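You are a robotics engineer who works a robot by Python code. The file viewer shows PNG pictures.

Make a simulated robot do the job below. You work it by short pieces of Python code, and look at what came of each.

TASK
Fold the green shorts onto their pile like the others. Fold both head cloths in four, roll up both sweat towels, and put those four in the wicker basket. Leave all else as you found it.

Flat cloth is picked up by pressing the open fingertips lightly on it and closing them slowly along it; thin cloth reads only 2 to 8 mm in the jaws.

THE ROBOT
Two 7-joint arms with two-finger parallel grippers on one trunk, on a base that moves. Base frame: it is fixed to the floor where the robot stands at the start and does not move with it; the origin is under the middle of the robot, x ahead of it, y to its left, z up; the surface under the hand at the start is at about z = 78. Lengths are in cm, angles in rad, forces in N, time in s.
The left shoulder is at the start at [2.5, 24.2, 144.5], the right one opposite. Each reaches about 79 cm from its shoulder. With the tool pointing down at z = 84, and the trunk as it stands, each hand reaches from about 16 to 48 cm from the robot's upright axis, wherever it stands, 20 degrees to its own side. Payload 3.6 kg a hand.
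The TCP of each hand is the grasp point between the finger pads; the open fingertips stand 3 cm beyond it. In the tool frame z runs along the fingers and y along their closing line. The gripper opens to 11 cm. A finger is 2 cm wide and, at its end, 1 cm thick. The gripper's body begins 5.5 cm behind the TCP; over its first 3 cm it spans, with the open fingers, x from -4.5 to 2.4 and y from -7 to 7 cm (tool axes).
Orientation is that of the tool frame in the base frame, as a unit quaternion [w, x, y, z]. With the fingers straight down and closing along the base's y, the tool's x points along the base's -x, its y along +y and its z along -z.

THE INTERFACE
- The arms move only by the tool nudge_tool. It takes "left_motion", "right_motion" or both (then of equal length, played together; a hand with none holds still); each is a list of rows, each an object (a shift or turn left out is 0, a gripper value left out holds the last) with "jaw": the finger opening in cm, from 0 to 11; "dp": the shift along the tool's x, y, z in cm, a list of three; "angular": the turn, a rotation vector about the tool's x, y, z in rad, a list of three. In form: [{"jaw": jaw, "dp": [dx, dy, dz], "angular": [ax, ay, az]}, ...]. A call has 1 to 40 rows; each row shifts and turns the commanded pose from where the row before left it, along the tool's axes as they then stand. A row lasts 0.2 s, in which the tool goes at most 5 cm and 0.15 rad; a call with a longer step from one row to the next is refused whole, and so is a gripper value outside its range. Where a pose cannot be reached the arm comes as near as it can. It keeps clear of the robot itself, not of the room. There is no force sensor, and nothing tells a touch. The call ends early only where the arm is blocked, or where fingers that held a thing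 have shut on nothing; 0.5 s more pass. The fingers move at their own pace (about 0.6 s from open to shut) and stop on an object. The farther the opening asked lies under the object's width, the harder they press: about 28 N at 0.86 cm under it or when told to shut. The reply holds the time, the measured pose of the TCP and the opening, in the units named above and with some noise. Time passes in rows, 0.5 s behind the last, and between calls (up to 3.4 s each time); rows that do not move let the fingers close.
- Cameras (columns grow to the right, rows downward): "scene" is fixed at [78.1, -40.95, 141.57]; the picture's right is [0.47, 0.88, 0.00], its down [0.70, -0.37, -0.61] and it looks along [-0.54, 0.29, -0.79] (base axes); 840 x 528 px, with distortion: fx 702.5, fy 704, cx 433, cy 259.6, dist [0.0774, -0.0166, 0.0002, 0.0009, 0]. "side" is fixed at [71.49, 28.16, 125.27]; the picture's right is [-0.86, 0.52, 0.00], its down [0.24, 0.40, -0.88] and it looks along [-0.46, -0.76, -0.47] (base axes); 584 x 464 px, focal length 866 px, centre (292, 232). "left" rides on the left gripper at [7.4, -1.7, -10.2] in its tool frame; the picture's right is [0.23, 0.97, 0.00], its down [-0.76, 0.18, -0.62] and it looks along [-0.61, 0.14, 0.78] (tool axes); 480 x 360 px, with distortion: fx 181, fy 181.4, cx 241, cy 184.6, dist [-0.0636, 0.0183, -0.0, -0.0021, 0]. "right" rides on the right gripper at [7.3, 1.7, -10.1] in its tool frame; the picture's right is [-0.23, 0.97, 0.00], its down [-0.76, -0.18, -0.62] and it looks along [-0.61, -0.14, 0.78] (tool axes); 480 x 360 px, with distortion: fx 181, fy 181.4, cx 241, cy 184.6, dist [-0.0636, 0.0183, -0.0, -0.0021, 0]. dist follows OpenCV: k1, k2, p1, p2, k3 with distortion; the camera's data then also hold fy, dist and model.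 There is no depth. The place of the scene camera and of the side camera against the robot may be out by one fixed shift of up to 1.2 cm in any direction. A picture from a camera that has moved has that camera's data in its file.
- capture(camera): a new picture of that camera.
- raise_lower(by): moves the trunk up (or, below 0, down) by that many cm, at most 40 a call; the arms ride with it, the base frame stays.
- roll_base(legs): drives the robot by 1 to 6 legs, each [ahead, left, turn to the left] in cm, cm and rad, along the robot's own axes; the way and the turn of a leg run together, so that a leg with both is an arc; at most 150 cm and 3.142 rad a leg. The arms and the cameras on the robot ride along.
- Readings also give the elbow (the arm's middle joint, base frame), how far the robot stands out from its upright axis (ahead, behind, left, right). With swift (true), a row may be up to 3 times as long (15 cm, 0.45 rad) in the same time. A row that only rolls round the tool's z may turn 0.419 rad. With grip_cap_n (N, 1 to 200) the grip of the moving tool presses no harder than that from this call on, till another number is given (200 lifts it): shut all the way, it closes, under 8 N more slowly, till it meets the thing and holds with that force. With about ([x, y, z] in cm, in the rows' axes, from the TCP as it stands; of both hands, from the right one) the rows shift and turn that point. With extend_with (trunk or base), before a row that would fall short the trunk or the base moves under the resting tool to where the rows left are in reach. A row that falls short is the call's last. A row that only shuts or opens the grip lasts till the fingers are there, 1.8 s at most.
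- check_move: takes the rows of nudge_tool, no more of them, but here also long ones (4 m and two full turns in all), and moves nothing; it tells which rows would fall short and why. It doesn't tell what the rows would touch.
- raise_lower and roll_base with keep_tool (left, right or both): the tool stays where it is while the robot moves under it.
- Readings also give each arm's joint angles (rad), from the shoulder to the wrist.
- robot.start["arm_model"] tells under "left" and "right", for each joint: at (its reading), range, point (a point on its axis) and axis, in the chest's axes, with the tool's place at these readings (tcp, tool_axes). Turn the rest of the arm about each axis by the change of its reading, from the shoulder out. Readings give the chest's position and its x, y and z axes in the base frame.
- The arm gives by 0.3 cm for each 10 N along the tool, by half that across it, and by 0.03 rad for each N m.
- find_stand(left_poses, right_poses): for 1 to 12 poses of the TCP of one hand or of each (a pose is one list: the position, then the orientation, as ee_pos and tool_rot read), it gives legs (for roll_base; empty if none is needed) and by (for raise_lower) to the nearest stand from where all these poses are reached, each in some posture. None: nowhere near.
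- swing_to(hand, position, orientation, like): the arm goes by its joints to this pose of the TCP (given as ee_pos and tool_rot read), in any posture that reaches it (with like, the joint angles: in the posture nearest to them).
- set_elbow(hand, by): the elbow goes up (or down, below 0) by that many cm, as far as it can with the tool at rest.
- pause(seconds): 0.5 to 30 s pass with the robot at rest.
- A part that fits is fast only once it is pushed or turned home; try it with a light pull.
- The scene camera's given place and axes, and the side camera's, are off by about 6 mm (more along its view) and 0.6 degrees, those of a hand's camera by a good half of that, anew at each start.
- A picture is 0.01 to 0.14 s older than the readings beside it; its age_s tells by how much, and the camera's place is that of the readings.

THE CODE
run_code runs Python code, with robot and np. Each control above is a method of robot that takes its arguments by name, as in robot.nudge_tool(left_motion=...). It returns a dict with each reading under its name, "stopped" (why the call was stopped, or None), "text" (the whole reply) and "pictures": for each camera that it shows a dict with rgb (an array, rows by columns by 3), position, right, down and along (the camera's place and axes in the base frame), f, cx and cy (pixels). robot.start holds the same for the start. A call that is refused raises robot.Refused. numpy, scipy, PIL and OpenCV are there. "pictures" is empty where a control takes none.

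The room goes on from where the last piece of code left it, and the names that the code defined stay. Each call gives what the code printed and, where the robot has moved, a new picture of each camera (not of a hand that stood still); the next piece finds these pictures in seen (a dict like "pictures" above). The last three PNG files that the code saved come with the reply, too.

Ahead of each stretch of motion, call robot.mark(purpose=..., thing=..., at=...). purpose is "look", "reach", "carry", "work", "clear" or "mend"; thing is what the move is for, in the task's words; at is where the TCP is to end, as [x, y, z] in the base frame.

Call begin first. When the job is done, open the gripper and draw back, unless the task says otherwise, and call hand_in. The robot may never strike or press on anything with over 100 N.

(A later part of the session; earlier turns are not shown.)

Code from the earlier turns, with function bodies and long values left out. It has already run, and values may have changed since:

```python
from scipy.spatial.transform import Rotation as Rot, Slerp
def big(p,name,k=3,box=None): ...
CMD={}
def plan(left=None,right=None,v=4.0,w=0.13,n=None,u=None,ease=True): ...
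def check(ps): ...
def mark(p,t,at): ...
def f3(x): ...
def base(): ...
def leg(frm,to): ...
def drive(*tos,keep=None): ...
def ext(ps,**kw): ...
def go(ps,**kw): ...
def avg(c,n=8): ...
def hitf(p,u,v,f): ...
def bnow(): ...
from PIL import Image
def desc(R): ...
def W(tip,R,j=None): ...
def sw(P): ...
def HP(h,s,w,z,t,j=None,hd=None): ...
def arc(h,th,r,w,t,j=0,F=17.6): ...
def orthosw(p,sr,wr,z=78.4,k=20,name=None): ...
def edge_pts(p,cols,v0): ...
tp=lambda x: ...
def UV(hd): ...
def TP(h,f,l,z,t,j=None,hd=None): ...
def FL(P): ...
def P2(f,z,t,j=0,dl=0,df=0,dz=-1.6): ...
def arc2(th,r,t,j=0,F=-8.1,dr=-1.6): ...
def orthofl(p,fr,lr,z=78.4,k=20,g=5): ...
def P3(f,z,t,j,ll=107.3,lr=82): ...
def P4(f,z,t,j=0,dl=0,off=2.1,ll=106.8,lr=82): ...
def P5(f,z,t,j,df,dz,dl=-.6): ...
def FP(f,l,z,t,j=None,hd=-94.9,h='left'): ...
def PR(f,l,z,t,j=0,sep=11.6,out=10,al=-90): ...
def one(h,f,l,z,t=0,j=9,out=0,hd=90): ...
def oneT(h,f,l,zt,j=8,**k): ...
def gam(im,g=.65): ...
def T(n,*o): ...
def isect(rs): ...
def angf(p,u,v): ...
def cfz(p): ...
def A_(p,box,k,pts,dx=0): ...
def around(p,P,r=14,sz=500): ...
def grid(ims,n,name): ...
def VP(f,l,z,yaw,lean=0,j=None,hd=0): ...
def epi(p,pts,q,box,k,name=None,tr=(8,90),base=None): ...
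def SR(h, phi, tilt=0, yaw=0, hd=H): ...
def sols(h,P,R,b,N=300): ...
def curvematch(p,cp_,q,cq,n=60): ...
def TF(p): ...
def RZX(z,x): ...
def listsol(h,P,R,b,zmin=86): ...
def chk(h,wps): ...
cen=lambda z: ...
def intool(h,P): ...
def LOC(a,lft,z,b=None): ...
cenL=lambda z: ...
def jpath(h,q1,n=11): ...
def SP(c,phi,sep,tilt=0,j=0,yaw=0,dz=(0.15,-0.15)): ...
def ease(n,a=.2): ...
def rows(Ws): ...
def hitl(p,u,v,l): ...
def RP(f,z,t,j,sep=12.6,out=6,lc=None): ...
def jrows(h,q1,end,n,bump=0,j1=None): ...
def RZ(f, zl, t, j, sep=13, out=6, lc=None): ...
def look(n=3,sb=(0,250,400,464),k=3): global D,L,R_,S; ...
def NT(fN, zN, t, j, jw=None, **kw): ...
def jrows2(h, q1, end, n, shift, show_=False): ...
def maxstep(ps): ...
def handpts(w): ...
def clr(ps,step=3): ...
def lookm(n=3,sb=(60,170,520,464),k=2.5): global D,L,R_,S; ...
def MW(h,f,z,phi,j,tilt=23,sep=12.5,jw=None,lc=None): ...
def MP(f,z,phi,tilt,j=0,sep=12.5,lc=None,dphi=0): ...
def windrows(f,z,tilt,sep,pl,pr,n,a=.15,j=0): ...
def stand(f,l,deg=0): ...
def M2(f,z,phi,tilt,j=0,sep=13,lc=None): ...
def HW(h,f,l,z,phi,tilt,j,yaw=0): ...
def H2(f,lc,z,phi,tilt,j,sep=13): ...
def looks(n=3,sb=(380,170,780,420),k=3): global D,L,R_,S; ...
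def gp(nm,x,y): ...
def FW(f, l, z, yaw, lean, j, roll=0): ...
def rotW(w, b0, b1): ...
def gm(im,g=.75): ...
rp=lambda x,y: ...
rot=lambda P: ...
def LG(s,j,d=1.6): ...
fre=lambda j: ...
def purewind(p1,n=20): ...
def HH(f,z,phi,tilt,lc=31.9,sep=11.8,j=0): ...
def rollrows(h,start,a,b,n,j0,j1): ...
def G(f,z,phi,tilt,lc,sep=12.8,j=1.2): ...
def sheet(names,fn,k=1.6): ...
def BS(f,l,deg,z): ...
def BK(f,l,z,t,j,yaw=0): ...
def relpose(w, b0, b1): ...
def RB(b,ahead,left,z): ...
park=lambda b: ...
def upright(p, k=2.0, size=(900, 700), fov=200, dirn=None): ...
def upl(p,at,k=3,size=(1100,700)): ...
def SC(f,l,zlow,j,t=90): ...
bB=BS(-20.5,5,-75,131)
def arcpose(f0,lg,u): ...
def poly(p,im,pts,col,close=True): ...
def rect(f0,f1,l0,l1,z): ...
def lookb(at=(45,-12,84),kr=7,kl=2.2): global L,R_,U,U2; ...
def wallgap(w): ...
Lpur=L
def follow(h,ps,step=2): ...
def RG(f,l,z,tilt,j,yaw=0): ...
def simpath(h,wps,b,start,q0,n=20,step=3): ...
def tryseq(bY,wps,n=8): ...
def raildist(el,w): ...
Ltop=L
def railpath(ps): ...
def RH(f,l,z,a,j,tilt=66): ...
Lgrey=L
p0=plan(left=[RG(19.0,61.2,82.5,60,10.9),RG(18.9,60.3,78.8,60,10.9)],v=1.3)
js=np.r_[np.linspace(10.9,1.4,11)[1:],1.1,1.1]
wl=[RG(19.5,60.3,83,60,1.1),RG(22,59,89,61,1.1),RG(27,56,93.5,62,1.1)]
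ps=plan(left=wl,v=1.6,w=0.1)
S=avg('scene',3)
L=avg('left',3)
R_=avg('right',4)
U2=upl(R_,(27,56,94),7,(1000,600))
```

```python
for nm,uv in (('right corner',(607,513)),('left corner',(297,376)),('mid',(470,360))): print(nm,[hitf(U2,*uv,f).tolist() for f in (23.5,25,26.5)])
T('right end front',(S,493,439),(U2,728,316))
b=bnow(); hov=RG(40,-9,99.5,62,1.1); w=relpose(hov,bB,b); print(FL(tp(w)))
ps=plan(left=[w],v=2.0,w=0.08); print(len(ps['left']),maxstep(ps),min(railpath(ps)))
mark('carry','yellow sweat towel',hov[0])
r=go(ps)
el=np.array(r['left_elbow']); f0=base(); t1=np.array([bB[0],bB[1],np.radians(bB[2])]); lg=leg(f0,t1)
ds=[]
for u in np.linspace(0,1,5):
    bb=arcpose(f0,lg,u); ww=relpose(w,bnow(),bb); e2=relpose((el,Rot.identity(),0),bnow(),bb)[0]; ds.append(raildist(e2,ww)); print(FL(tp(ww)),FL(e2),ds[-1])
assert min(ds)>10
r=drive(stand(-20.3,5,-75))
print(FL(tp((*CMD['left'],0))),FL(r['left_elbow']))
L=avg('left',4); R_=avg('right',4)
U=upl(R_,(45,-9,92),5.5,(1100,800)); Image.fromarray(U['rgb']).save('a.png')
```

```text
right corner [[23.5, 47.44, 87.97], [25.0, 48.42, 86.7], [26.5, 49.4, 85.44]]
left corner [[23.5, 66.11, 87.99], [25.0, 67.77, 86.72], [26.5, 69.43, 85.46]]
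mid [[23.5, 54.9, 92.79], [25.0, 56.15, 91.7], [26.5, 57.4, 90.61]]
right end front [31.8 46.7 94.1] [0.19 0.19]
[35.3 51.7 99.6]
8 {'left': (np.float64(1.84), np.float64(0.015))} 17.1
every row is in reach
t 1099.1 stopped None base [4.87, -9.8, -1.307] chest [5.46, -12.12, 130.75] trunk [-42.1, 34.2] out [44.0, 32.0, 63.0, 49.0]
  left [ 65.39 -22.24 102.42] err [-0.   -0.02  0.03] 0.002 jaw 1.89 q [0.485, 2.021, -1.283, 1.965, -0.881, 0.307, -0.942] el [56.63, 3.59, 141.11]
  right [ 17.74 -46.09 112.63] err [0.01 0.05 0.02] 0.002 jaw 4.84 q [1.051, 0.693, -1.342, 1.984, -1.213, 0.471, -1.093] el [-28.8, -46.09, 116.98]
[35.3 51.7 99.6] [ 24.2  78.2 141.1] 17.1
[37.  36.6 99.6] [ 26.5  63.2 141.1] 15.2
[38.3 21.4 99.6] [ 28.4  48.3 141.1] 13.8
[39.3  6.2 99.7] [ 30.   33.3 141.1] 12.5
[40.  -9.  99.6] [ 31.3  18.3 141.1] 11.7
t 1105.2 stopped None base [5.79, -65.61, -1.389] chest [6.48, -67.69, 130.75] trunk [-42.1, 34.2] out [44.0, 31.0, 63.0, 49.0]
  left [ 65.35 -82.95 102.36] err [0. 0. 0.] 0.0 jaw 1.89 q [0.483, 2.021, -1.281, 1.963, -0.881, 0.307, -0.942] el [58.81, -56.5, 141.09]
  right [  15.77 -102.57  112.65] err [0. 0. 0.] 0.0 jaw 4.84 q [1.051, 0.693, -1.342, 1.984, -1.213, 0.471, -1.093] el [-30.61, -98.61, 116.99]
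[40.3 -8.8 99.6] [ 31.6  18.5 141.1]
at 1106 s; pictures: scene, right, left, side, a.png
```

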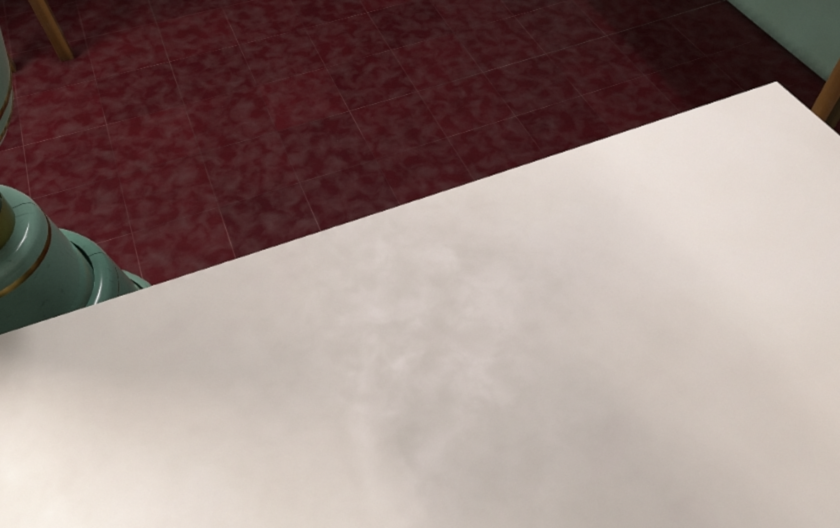

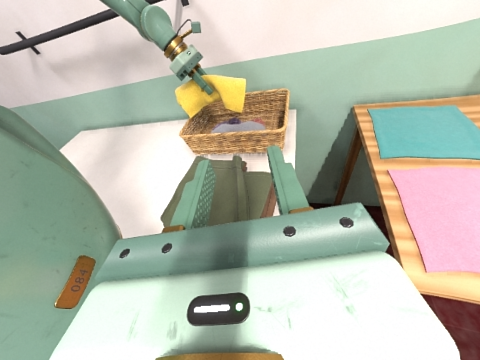

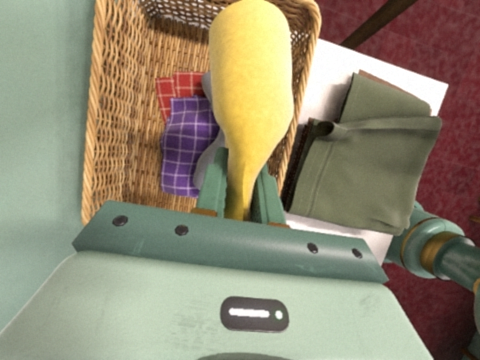

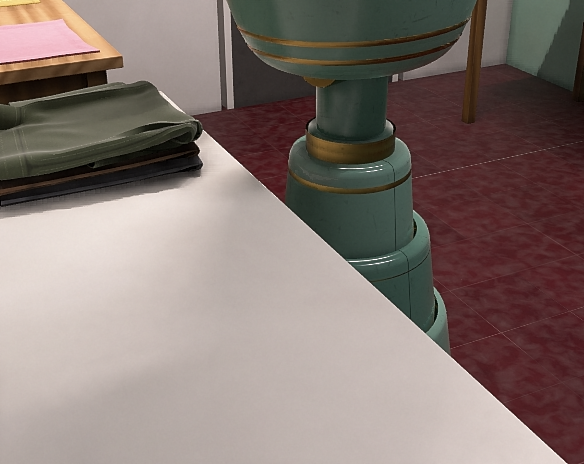

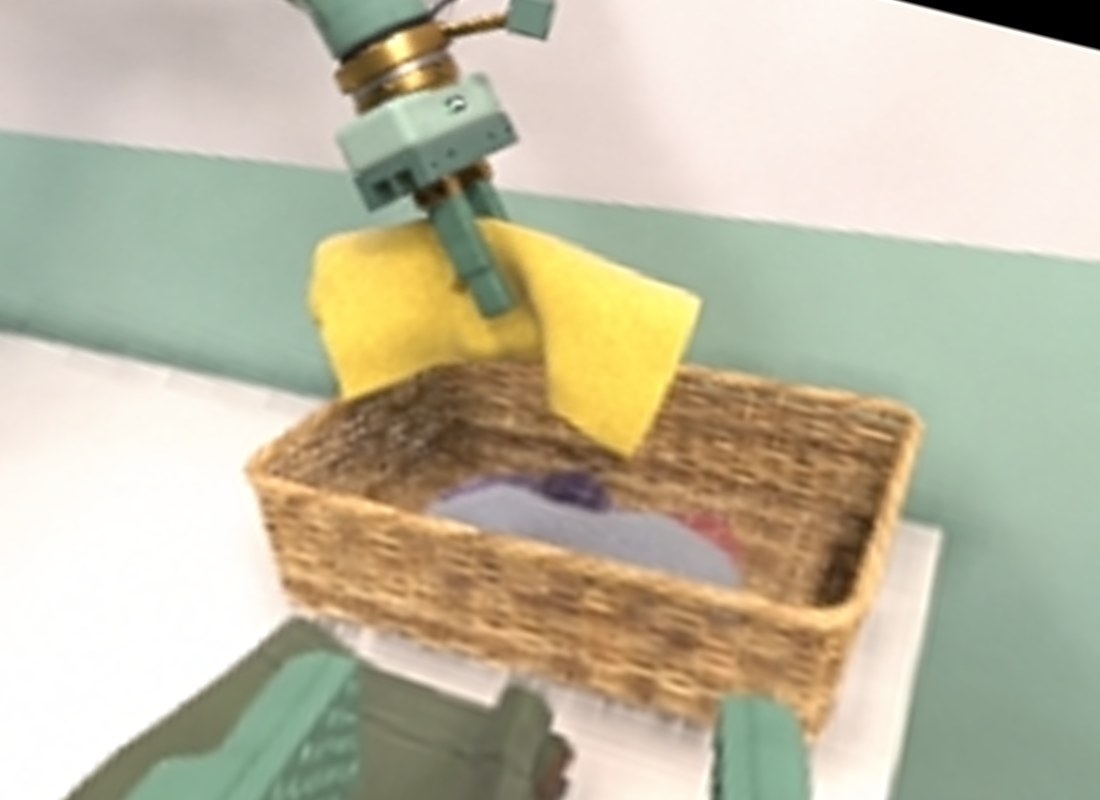

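```python
wl=[RH(46,-11.5,96.4,-13,1.1,62),RH(52,-12.7,93.3,-21,1.1,63),RH(53.8,-12.9,89.8,-18,1.1,64),RH(53.7,-12.9,87.3,-16,1.1,65)]
ps=plan(left=wl,v=1.4,w=0.06); print(len(ps['left']),maxstep(ps),[wallgap(w) for w in ps['left']])
ds=railpath(ps); print(ds); print([round(float(np.array([FL(x) for x in handpts(w)])[:,0].max()),1) for w in ps['left']])
wl2=[RH(53.2,-12.8,85.8,-14,1.1,65),RH(51.9,-12.5,83.8,-11,1.1,65),RH(50.8,-12.3,82,-8,1.1,65)]
p2=ext(ps,left=wl2,v=1.0,w=0.06); print([wallgap(w) for w in p2['left'][len(ps['left']):]]); check(p2)
```

```text
18 {'left': (np.float64(1.36), np.float64(0.042))} [11.8, 11.8, 11.9, 12.2, 12.6, 12.7, 12.3, 11.1, 9.8, 8.6, 7.4, 6.2, 4.9, 3.6, 2.9, 2.8, 2.8, 2.8]
[11.5, 11.5, 11.5, 11.5, 11.5, 11.4, 11.3, 10.9, 10.5, 10.2, 10.0, 9.9, 9.7, 9.8, 10.1, 10.6, 10.6, 10.6]
[47.5, 47.9, 48.7, 49.5, 50.3, 51.1, 52.0, 53.0, 54.1, 55.1, 56.0, 56.8, 57.7, 58.4, 58.7, 58.8, 58.8, 58.8]
[2.9, 3.0, 3.2, 3.0, 2.1, 1.3, 1.2, 1.3]
every row is in reach
at 1106 s; pictures: scene, side
```

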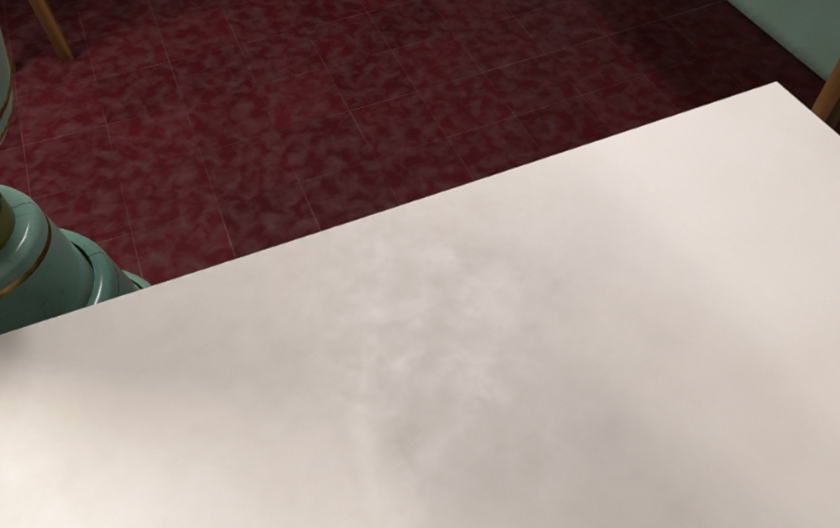

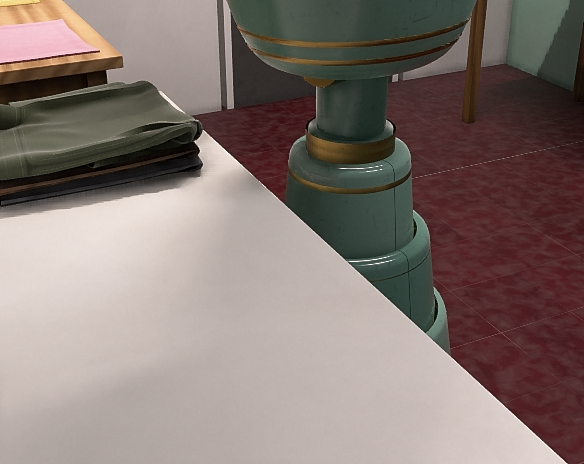

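```python
wl=[RH(45.5,-11.8,94.8,-14,1.1,62),RH(51.6,-13,91.9,-24,1.1,62),RH(53.7,-13,89.2,-21,1.1,63),RH(53.8,-12.9,87.2,-17,1.1,64)]
ps=plan(left=wl,v=1.4,w=0.06); print(len(ps['left']),maxstep(ps),[wallgap(w) for w in ps['left']])
ds=railpath(ps); print(ds); assert min(ds)>10.2
mark('carry','yellow sweat towel',wl[-1][0])
r=go(ps); print(FL(r['left_elbow']),raildist(np.array(r['left_elbow']),(*CMD['left'],1)))
lookb((50,-20,84),kl=2.0)
```

```text
18 {'left': (np.float64(1.35), np.float64(0.042))} [11.7, 11.5, 11.3, 11.3, 11.4, 11.3, 10.6, 10.4, 10.2, 8.8, 7.5, 6.3, 5.0, 3.8, 2.9, 2.8, 2.7, 2.7]
[11.6, 11.8, 12.1, 12.2, 12.3, 12.3, 12.4, 12.2, 11.9, 11.7, 11.4, 11.4, 11.0, 10.6, 10.7, 10.9, 10.9, 10.8]
every row is in reach
t 1110.9 stopped None base [5.79, -65.6, -1.389] chest [6.47, -67.73, 130.73] trunk [-42.1, 34.2] out [44.0, 31.0, 72.0, 49.0]
  left [ 77.54 -88.21  90.11] err [-0.07  0.01  0.1 ] 0.001 jaw 1.85 q [0.442, 1.513, -1.201, 1.319, -1.431, 0.264, -0.703] el [61.58, -62.49, 126.82]
  right [  15.77 -102.6   112.64] err [ 0.   -0.03 -0.01] 0.0 jaw 4.84 q [1.051, 0.693, -1.342, 1.986, -1.213, 0.471, -1.093] el [-30.61, -98.61, 116.99]
[ 34.8  12.7 126.8] 11.8
at 1112 s; pictures: scene, left, side, a.png, b.png
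```

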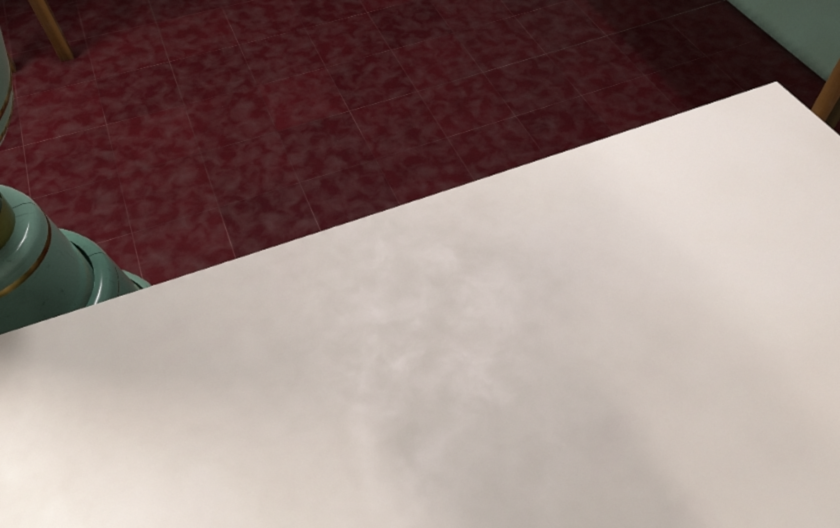

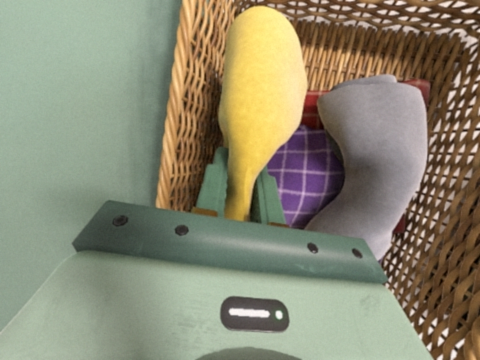

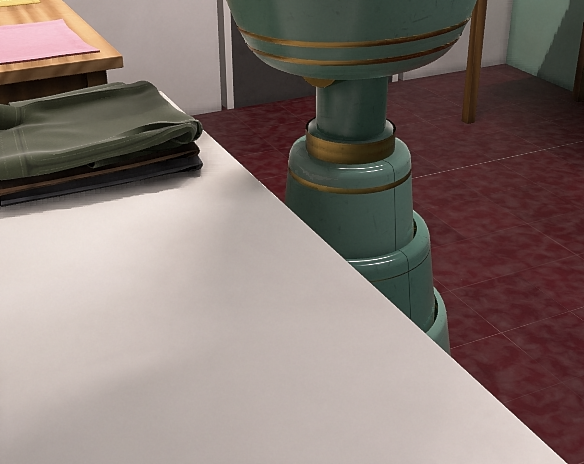

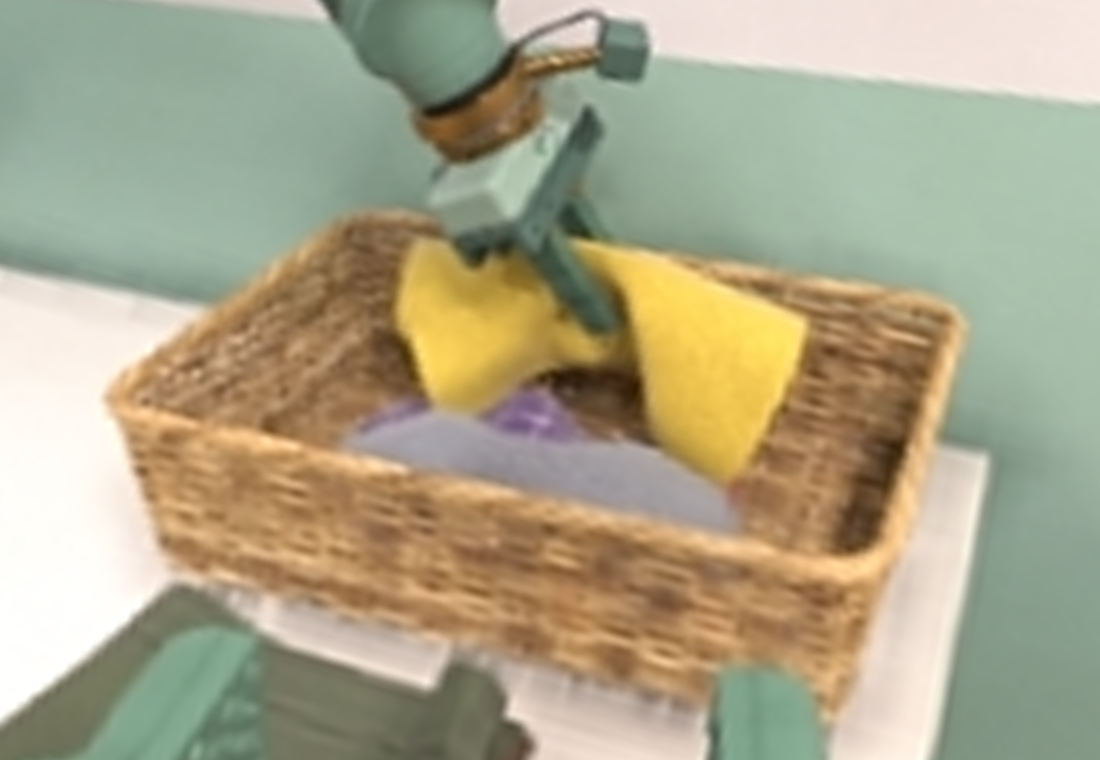

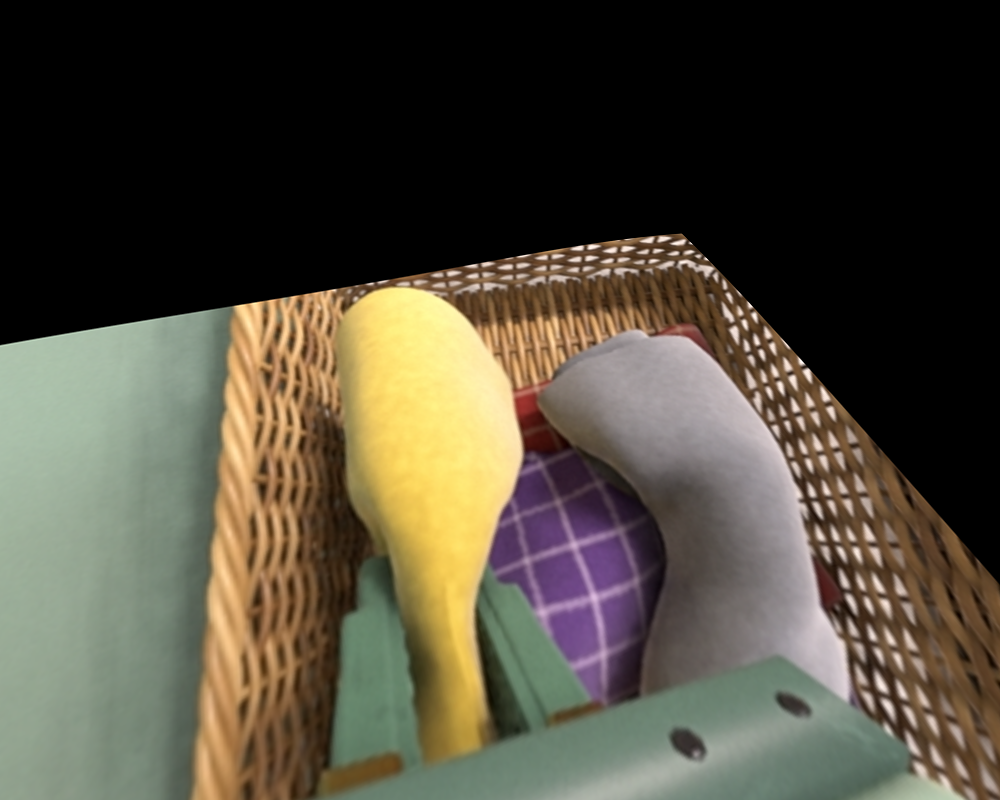

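```python
wl=[RH(52.6,-12.8,86,-16,1.1,64),RH(51.5,-12.6,84.2,-14,1.1,64),RH(50.7,-12.5,82.1,-12,1.1,63)]
ps=plan(left=wl,v=0.9,w=0.06); print(len(ps['left']),maxstep(ps),[wallgap(w) for w in ps['left']],min(railpath(ps)))
mark('carry','yellow sweat towel',wl[-1][0])
r=go(ps); print(FL(r['left_elbow']))
lookb((50,-20,83),kl=2.0)
```

```text
9 {'left': (np.float64(0.89), np.float64(0.015))} [2.9, 3.2, 3.7, 3.9, 3.1, 2.5, 2.0, 1.8, 1.8] 11.9
every row is in reach
t 1113.9 stopped None base [5.79, -65.6, -1.389] chest [6.46, -67.72, 130.73] trunk [-42.1, 34.2] out [44.0, 31.0, 70.0, 49.0]
  left [ 74.74 -87.62  85.04] err [-0.06 -0.09  0.09] 0.003 jaw 1.83 q [0.316, 1.407, -1.131, 1.243, -1.101, 0.232, -1.005] el [61.0, -63.1, 123.51]
  right [  15.76 -102.6   112.64] err [-0.01 -0.03 -0.01] 0.0 jaw 4.84 q [1.051, 0.693, -1.342, 1.986, -1.213, 0.471, -1.093] el [-30.61, -98.61, 116.99]
[ 34.3  12.1 123.5]
at 1114 s; pictures: scene, left, side, a.png, b.png
```

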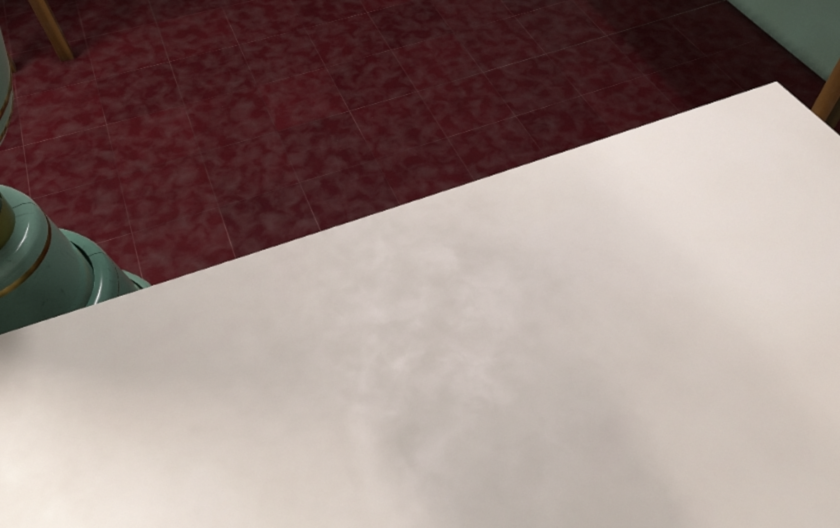

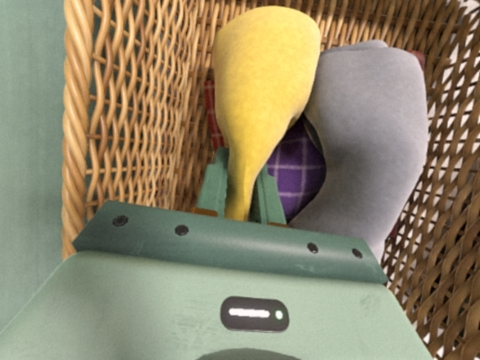

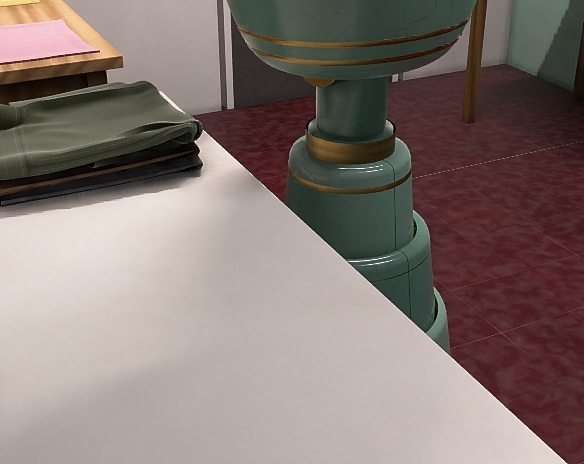

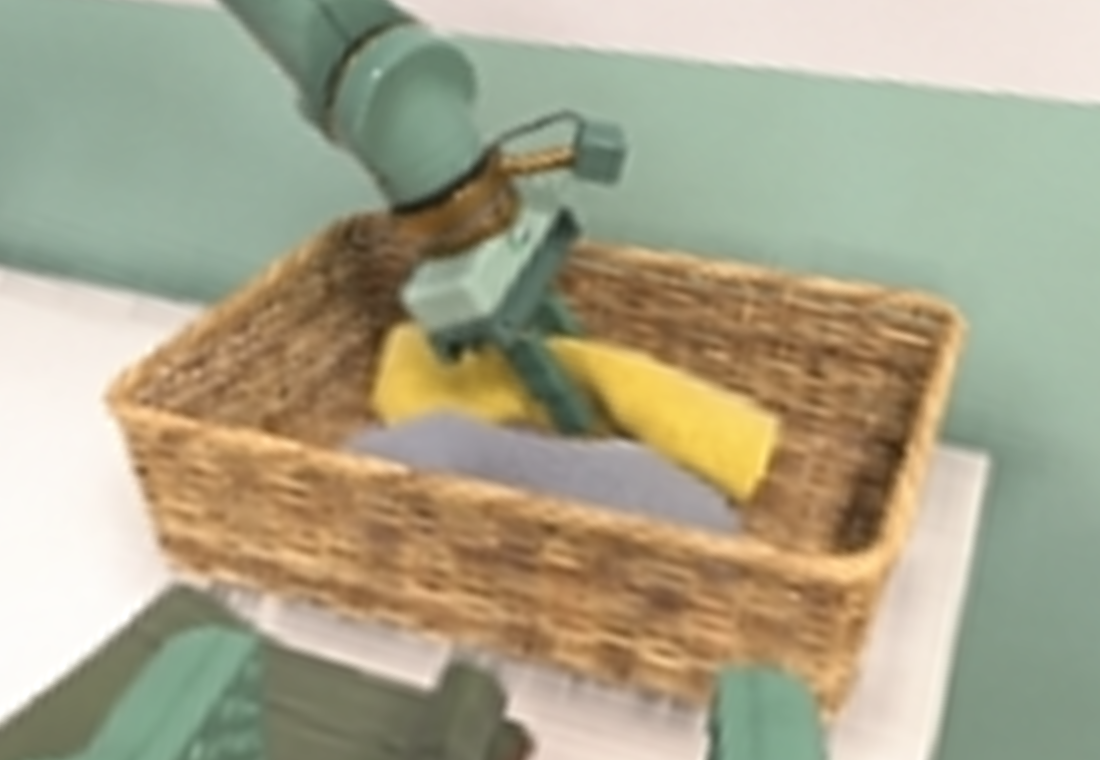

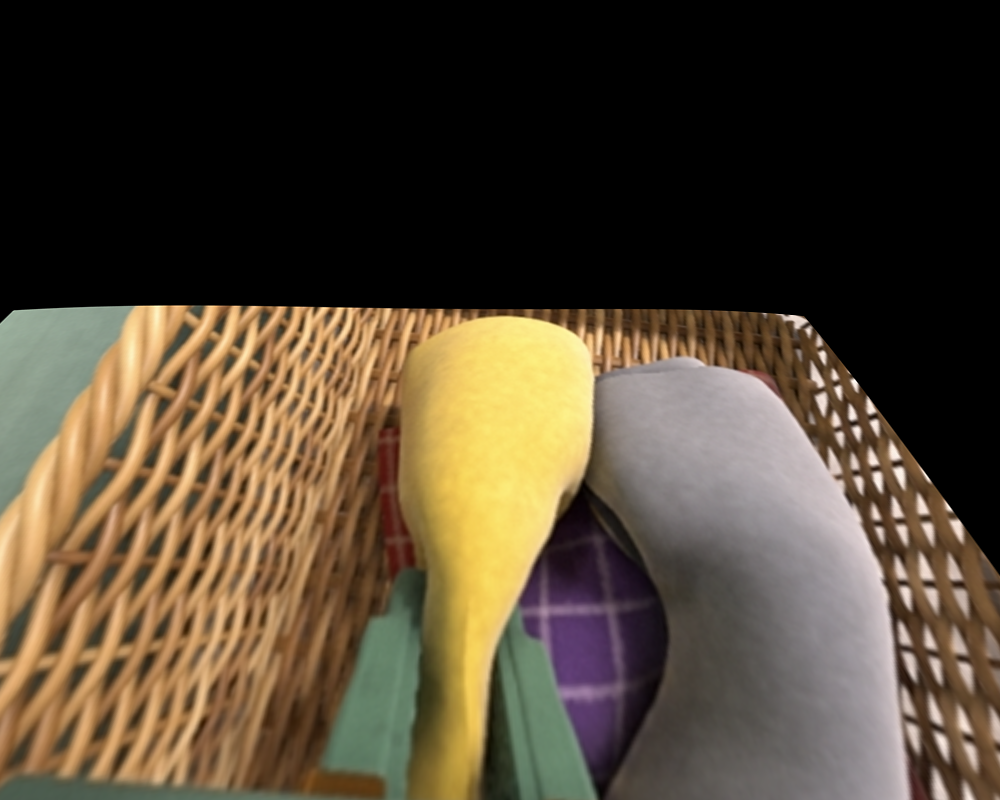

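```python
ps={'left':[RH(50.7,-12.5,82.1+0.12*i,-12,j,63) for i,j in enumerate((2.6,3.8,5,6.2))]}
wl=[RH(50.2,-11.5,84.8,-12,7.3,63),RH(48.6,-9.5,88.8,-12,7.6,62),RH(44.5,-5.5,93.5,-6,7.8,58)]
ps=ext(ps,left=wl,v=1.5,w=0.06); print(len(ps['left']),maxstep(ps),[wallgap(w) for w in ps['left']],min(railpath(ps)))
assert min(wallgap(w) for w in ps['left'])>0.9 and min(railpath(ps))>10
mark('clear','yellow sweat towel',wl[-1][0])
r=go(ps); print(FL(r['left_elbow']))
lookb((46,-14,82),kl=2.6)
Image.fromarray(orthofl(L,(28,62),(-34,10),z=82.5,k=22)).save('c.png')
```

```text
17 {'left': (np.float64(1.42), np.float64(0.024))} [1.8, 1.8, 1.8, 1.9, 2.1, 2.6, 3.0, 3.4, 4.0, 4.6, 5.2, 6.1, 7.0, 8.1, 8.1, 7.9, 7.8] 11.8
every row is in reach
t 1118.0 stopped None base [5.79, -65.6, -1.389] chest [6.47, -67.72, 130.73] trunk [-42.1, 34.2] out [44.0, 31.0, 66.0, 49.0]
  left [ 69.44 -79.95  96.29] err [-0.09 -0.13  0.03] 0.004 jaw 7.87 q [0.927, 1.901, -1.787, 1.778, -0.623, 0.216, -1.403] el [59.49, -54.1, 134.99]
  right [  15.77 -102.59  112.64] err [ 0.   -0.02 -0.01] 0.0 jaw 4.84 q [1.051, 0.693, -1.342, 1.986, -1.213, 0.471, -1.093] el [-30.61, -98.61, 116.99]
[ 32.   20.9 135. ]
at 1118 s; pictures: scene, left, side, a.png, b.png, c.png
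```

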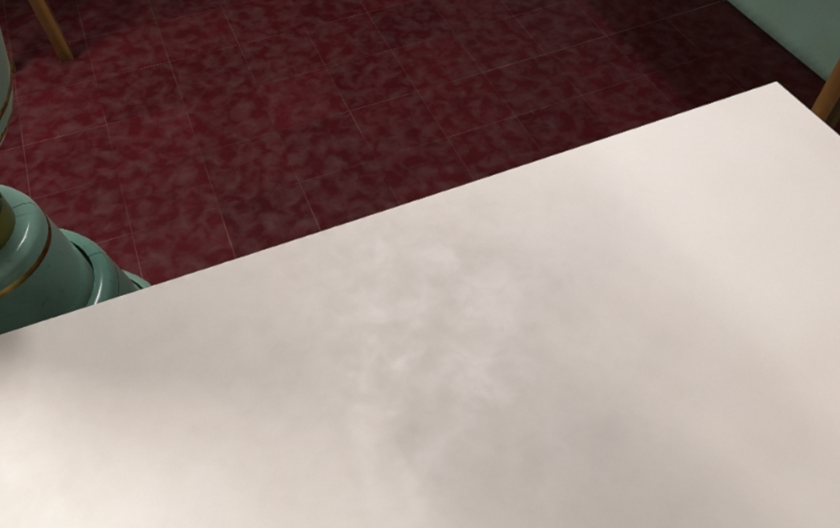

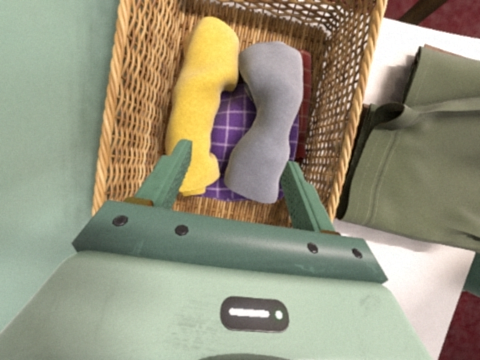

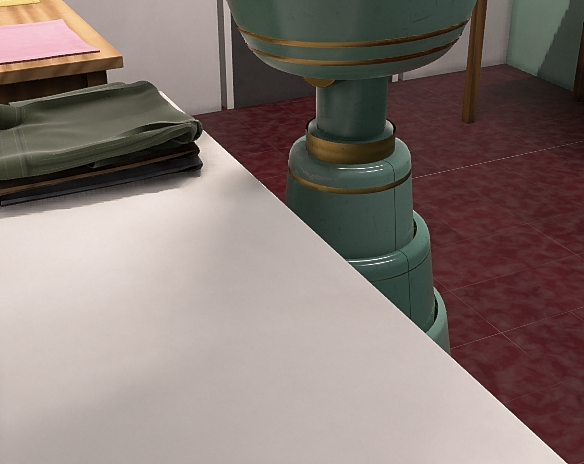

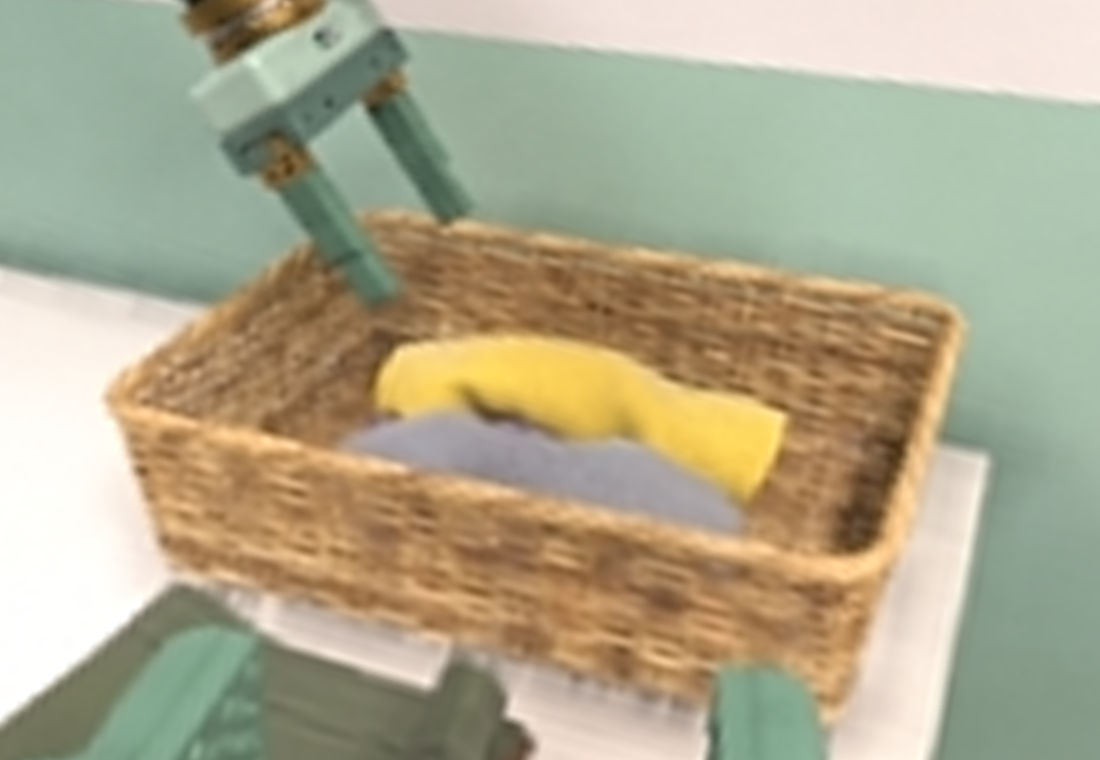

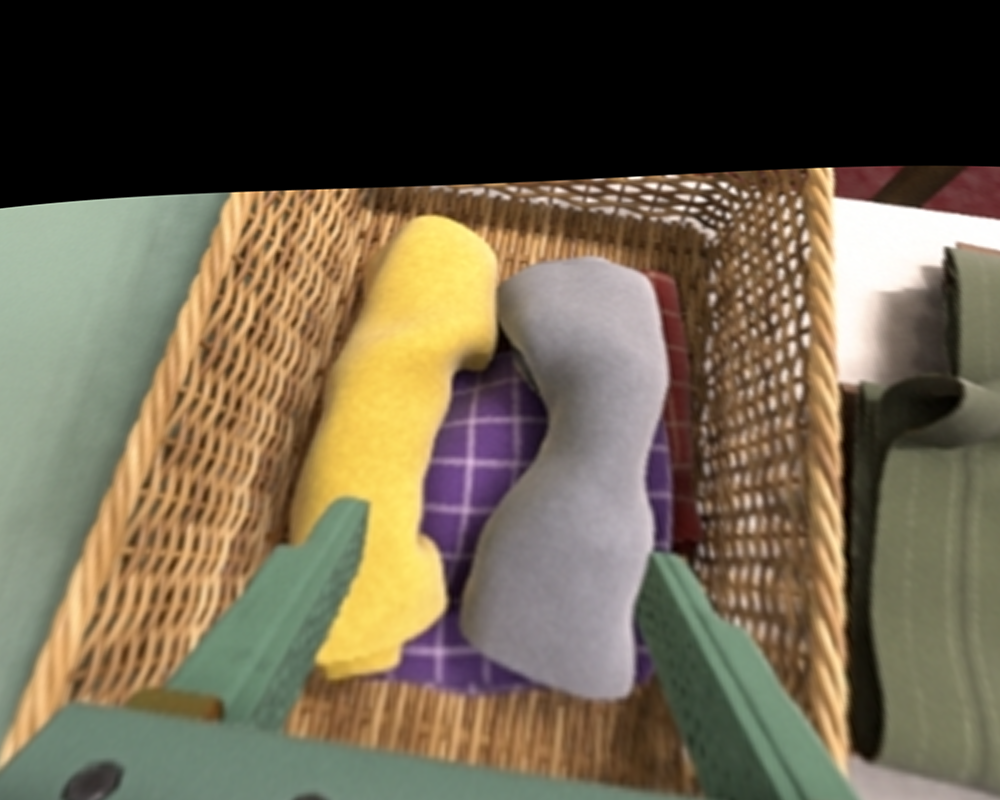

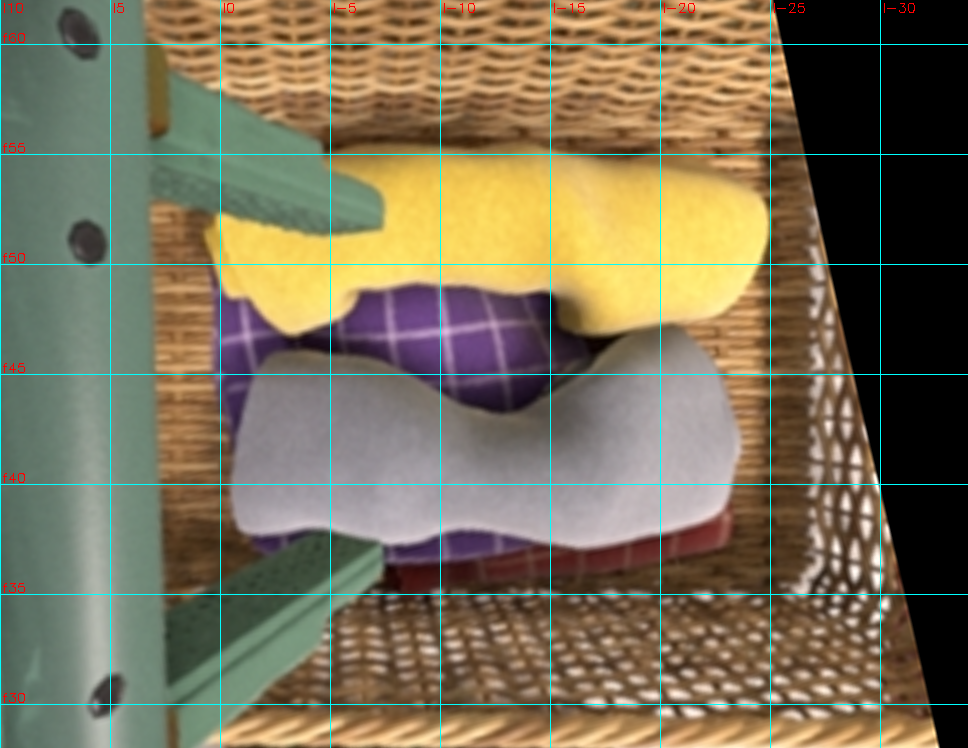

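```python
print(FL(L['position']),FL(Lgrey['position']),FL(Lpur['position']),FL(Ltop['position']))
print('far rim',hitf(U,640,248,58.9),'near rim',hitf(U,500,492,32.1))
print('yellow top mid',hitf(U,520,336,53),'yellow right end top',hitf(U,783,410,52.5),'yellow left top',hitf(U,400,346,52.5))
print('grey top left',hitf(U,455,411,43),'grey right',hitf(U,625,440,44))
print('purple bulge',hitf(U,510,421,48.5))
a=orthofl(Lpur,(36,58),(-24,4),z=81,k=30); b_=orthofl(Lgrey,(36,58),(-24,4),z=81,k=30); c=orthofl(L,(36,58),(-24,4),z=81,k=30)
Image.fromarray(np.hstack([a,b_])).save('a.png'); Image.fromarray(c).save('b.png')
```

```text
[ 44.5  -5.1 109.1] [ 43.7  -8.2 108.5] [ 51.8   2.9 105.1] [ 41.9 -10.8 114.5]
far rim [ 58.9  -12.39  90.04] near rim [ 32.1  -14.64  89.44]
yellow top mid [53.   -7.02 85.96] yellow right end top [ 52.5  -22.93  84.47] yellow left top [52.5   0.68 84.13]
grey top left [43.   -7.4  86.26] grey right [ 44.   -16.52  85.88]
purple bulge [48.5  -8.21 82.86]
at 1118 s; pictures: a.png, b.png
```

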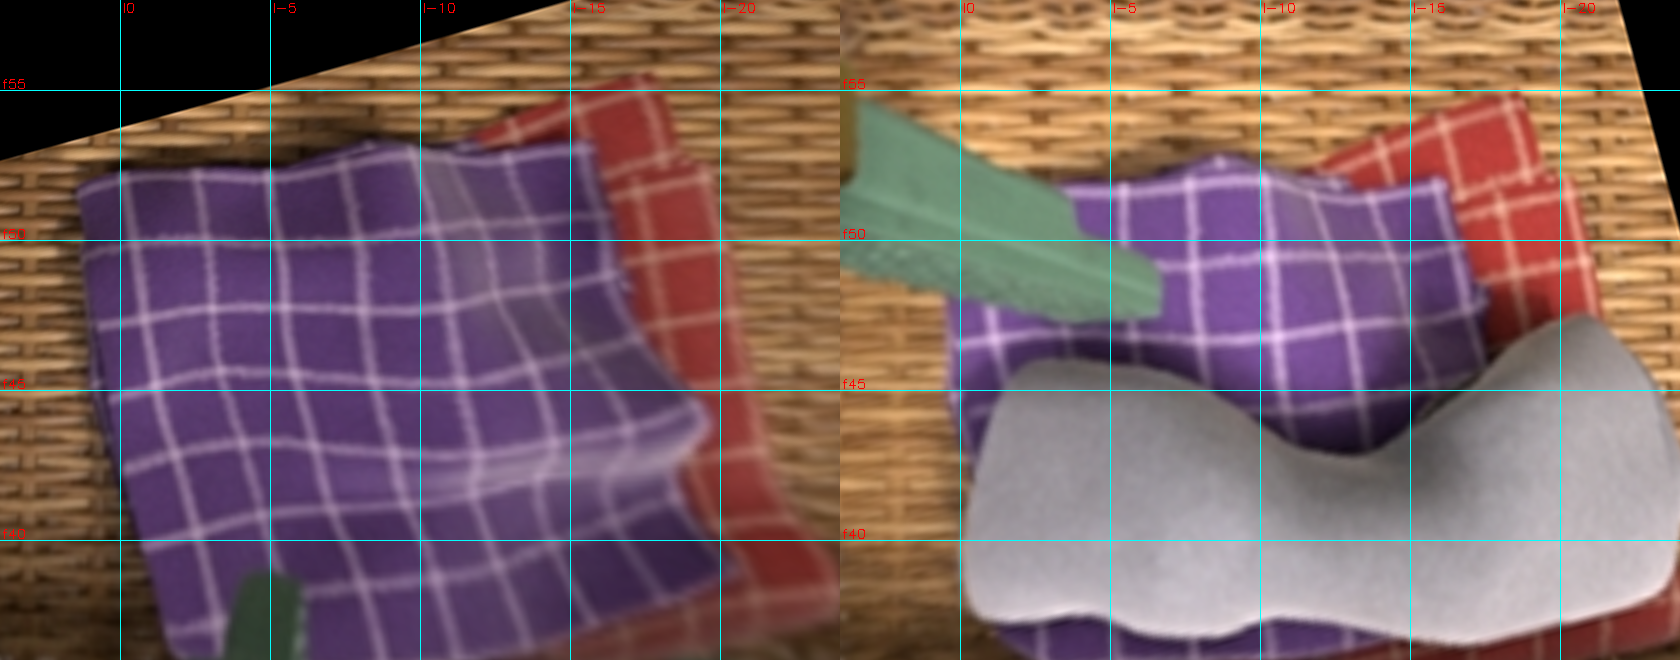

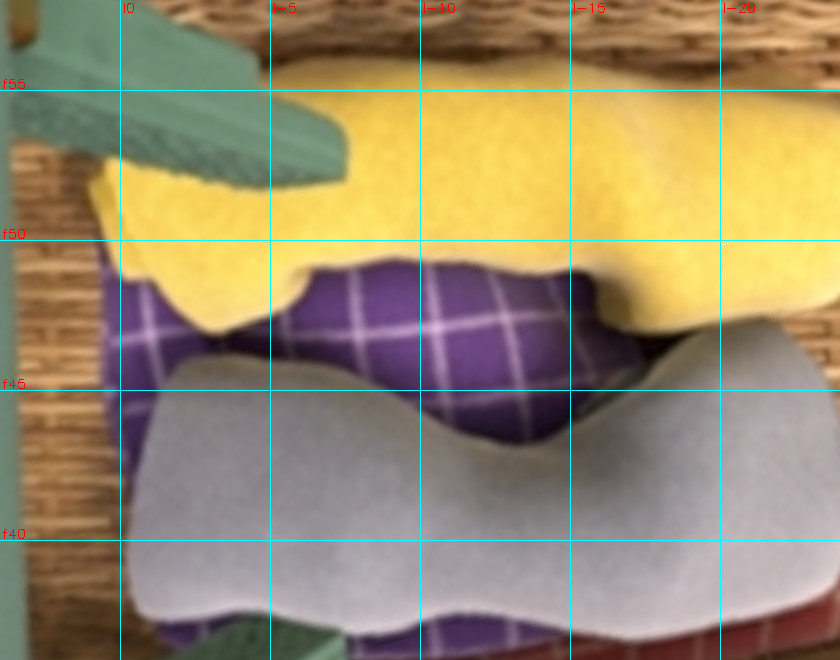

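```python
wl=[RH(41,2,96,-3,8,47),RH(33,12,100,0,8,36)]
ps=plan(left=wl,v=2.0,w=0.08); print(len(ps['left']),maxstep(ps),min(wallgap(w) for w in ps['left']),min(railpath(ps)))
mark('clear','wicker basket',wl[-1][0])
r=go(ps)
L=avg('left',6); R_=avg('right',5); D=avg('side',4); S=avg('scene',3)
U2=upl(L,(45,-11,82),5,(1100,850)); Image.fromarray(U2['rgb']).save('a.png')
U3=upl(L,(14,-13,82),3.5,(1100,850)); Image.fromarray(U3['rgb']).save('b.png')
U=upl(R_,(45,-12,88),7,(1100,760)); Image.fromarray(U['rgb']).save('c.png')
```

```text
14 {'left': (np.float64(1.98), np.float64(0.044))} 7.0 12.5
every row is in reach
t 1121.3 stopped None base [5.79, -65.6, -1.389] chest [6.46, -67.74, 130.67] trunk [-42.1, 34.2] out [44.0, 31.0, 64.0, 49.0]
  left [ 59.76 -60.68 102.02] err [-0.16 -0.12  0.05] 0.004 jaw 7.87 q [1.323, 2.555, -2.302, 1.868, -0.267, 0.922, -2.553] el [45.1, -38.19, 136.3]
  right [  15.77 -102.6   112.66] err [ 0.   -0.03  0.01] 0.0 jaw 4.84 q [1.054, 0.695, -1.344, 1.988, -1.213, 0.471, -1.089] el [-30.61, -98.69, 117.0]
at 1121 s; pictures: scene, left, side, a.png, b.png, c.png
```

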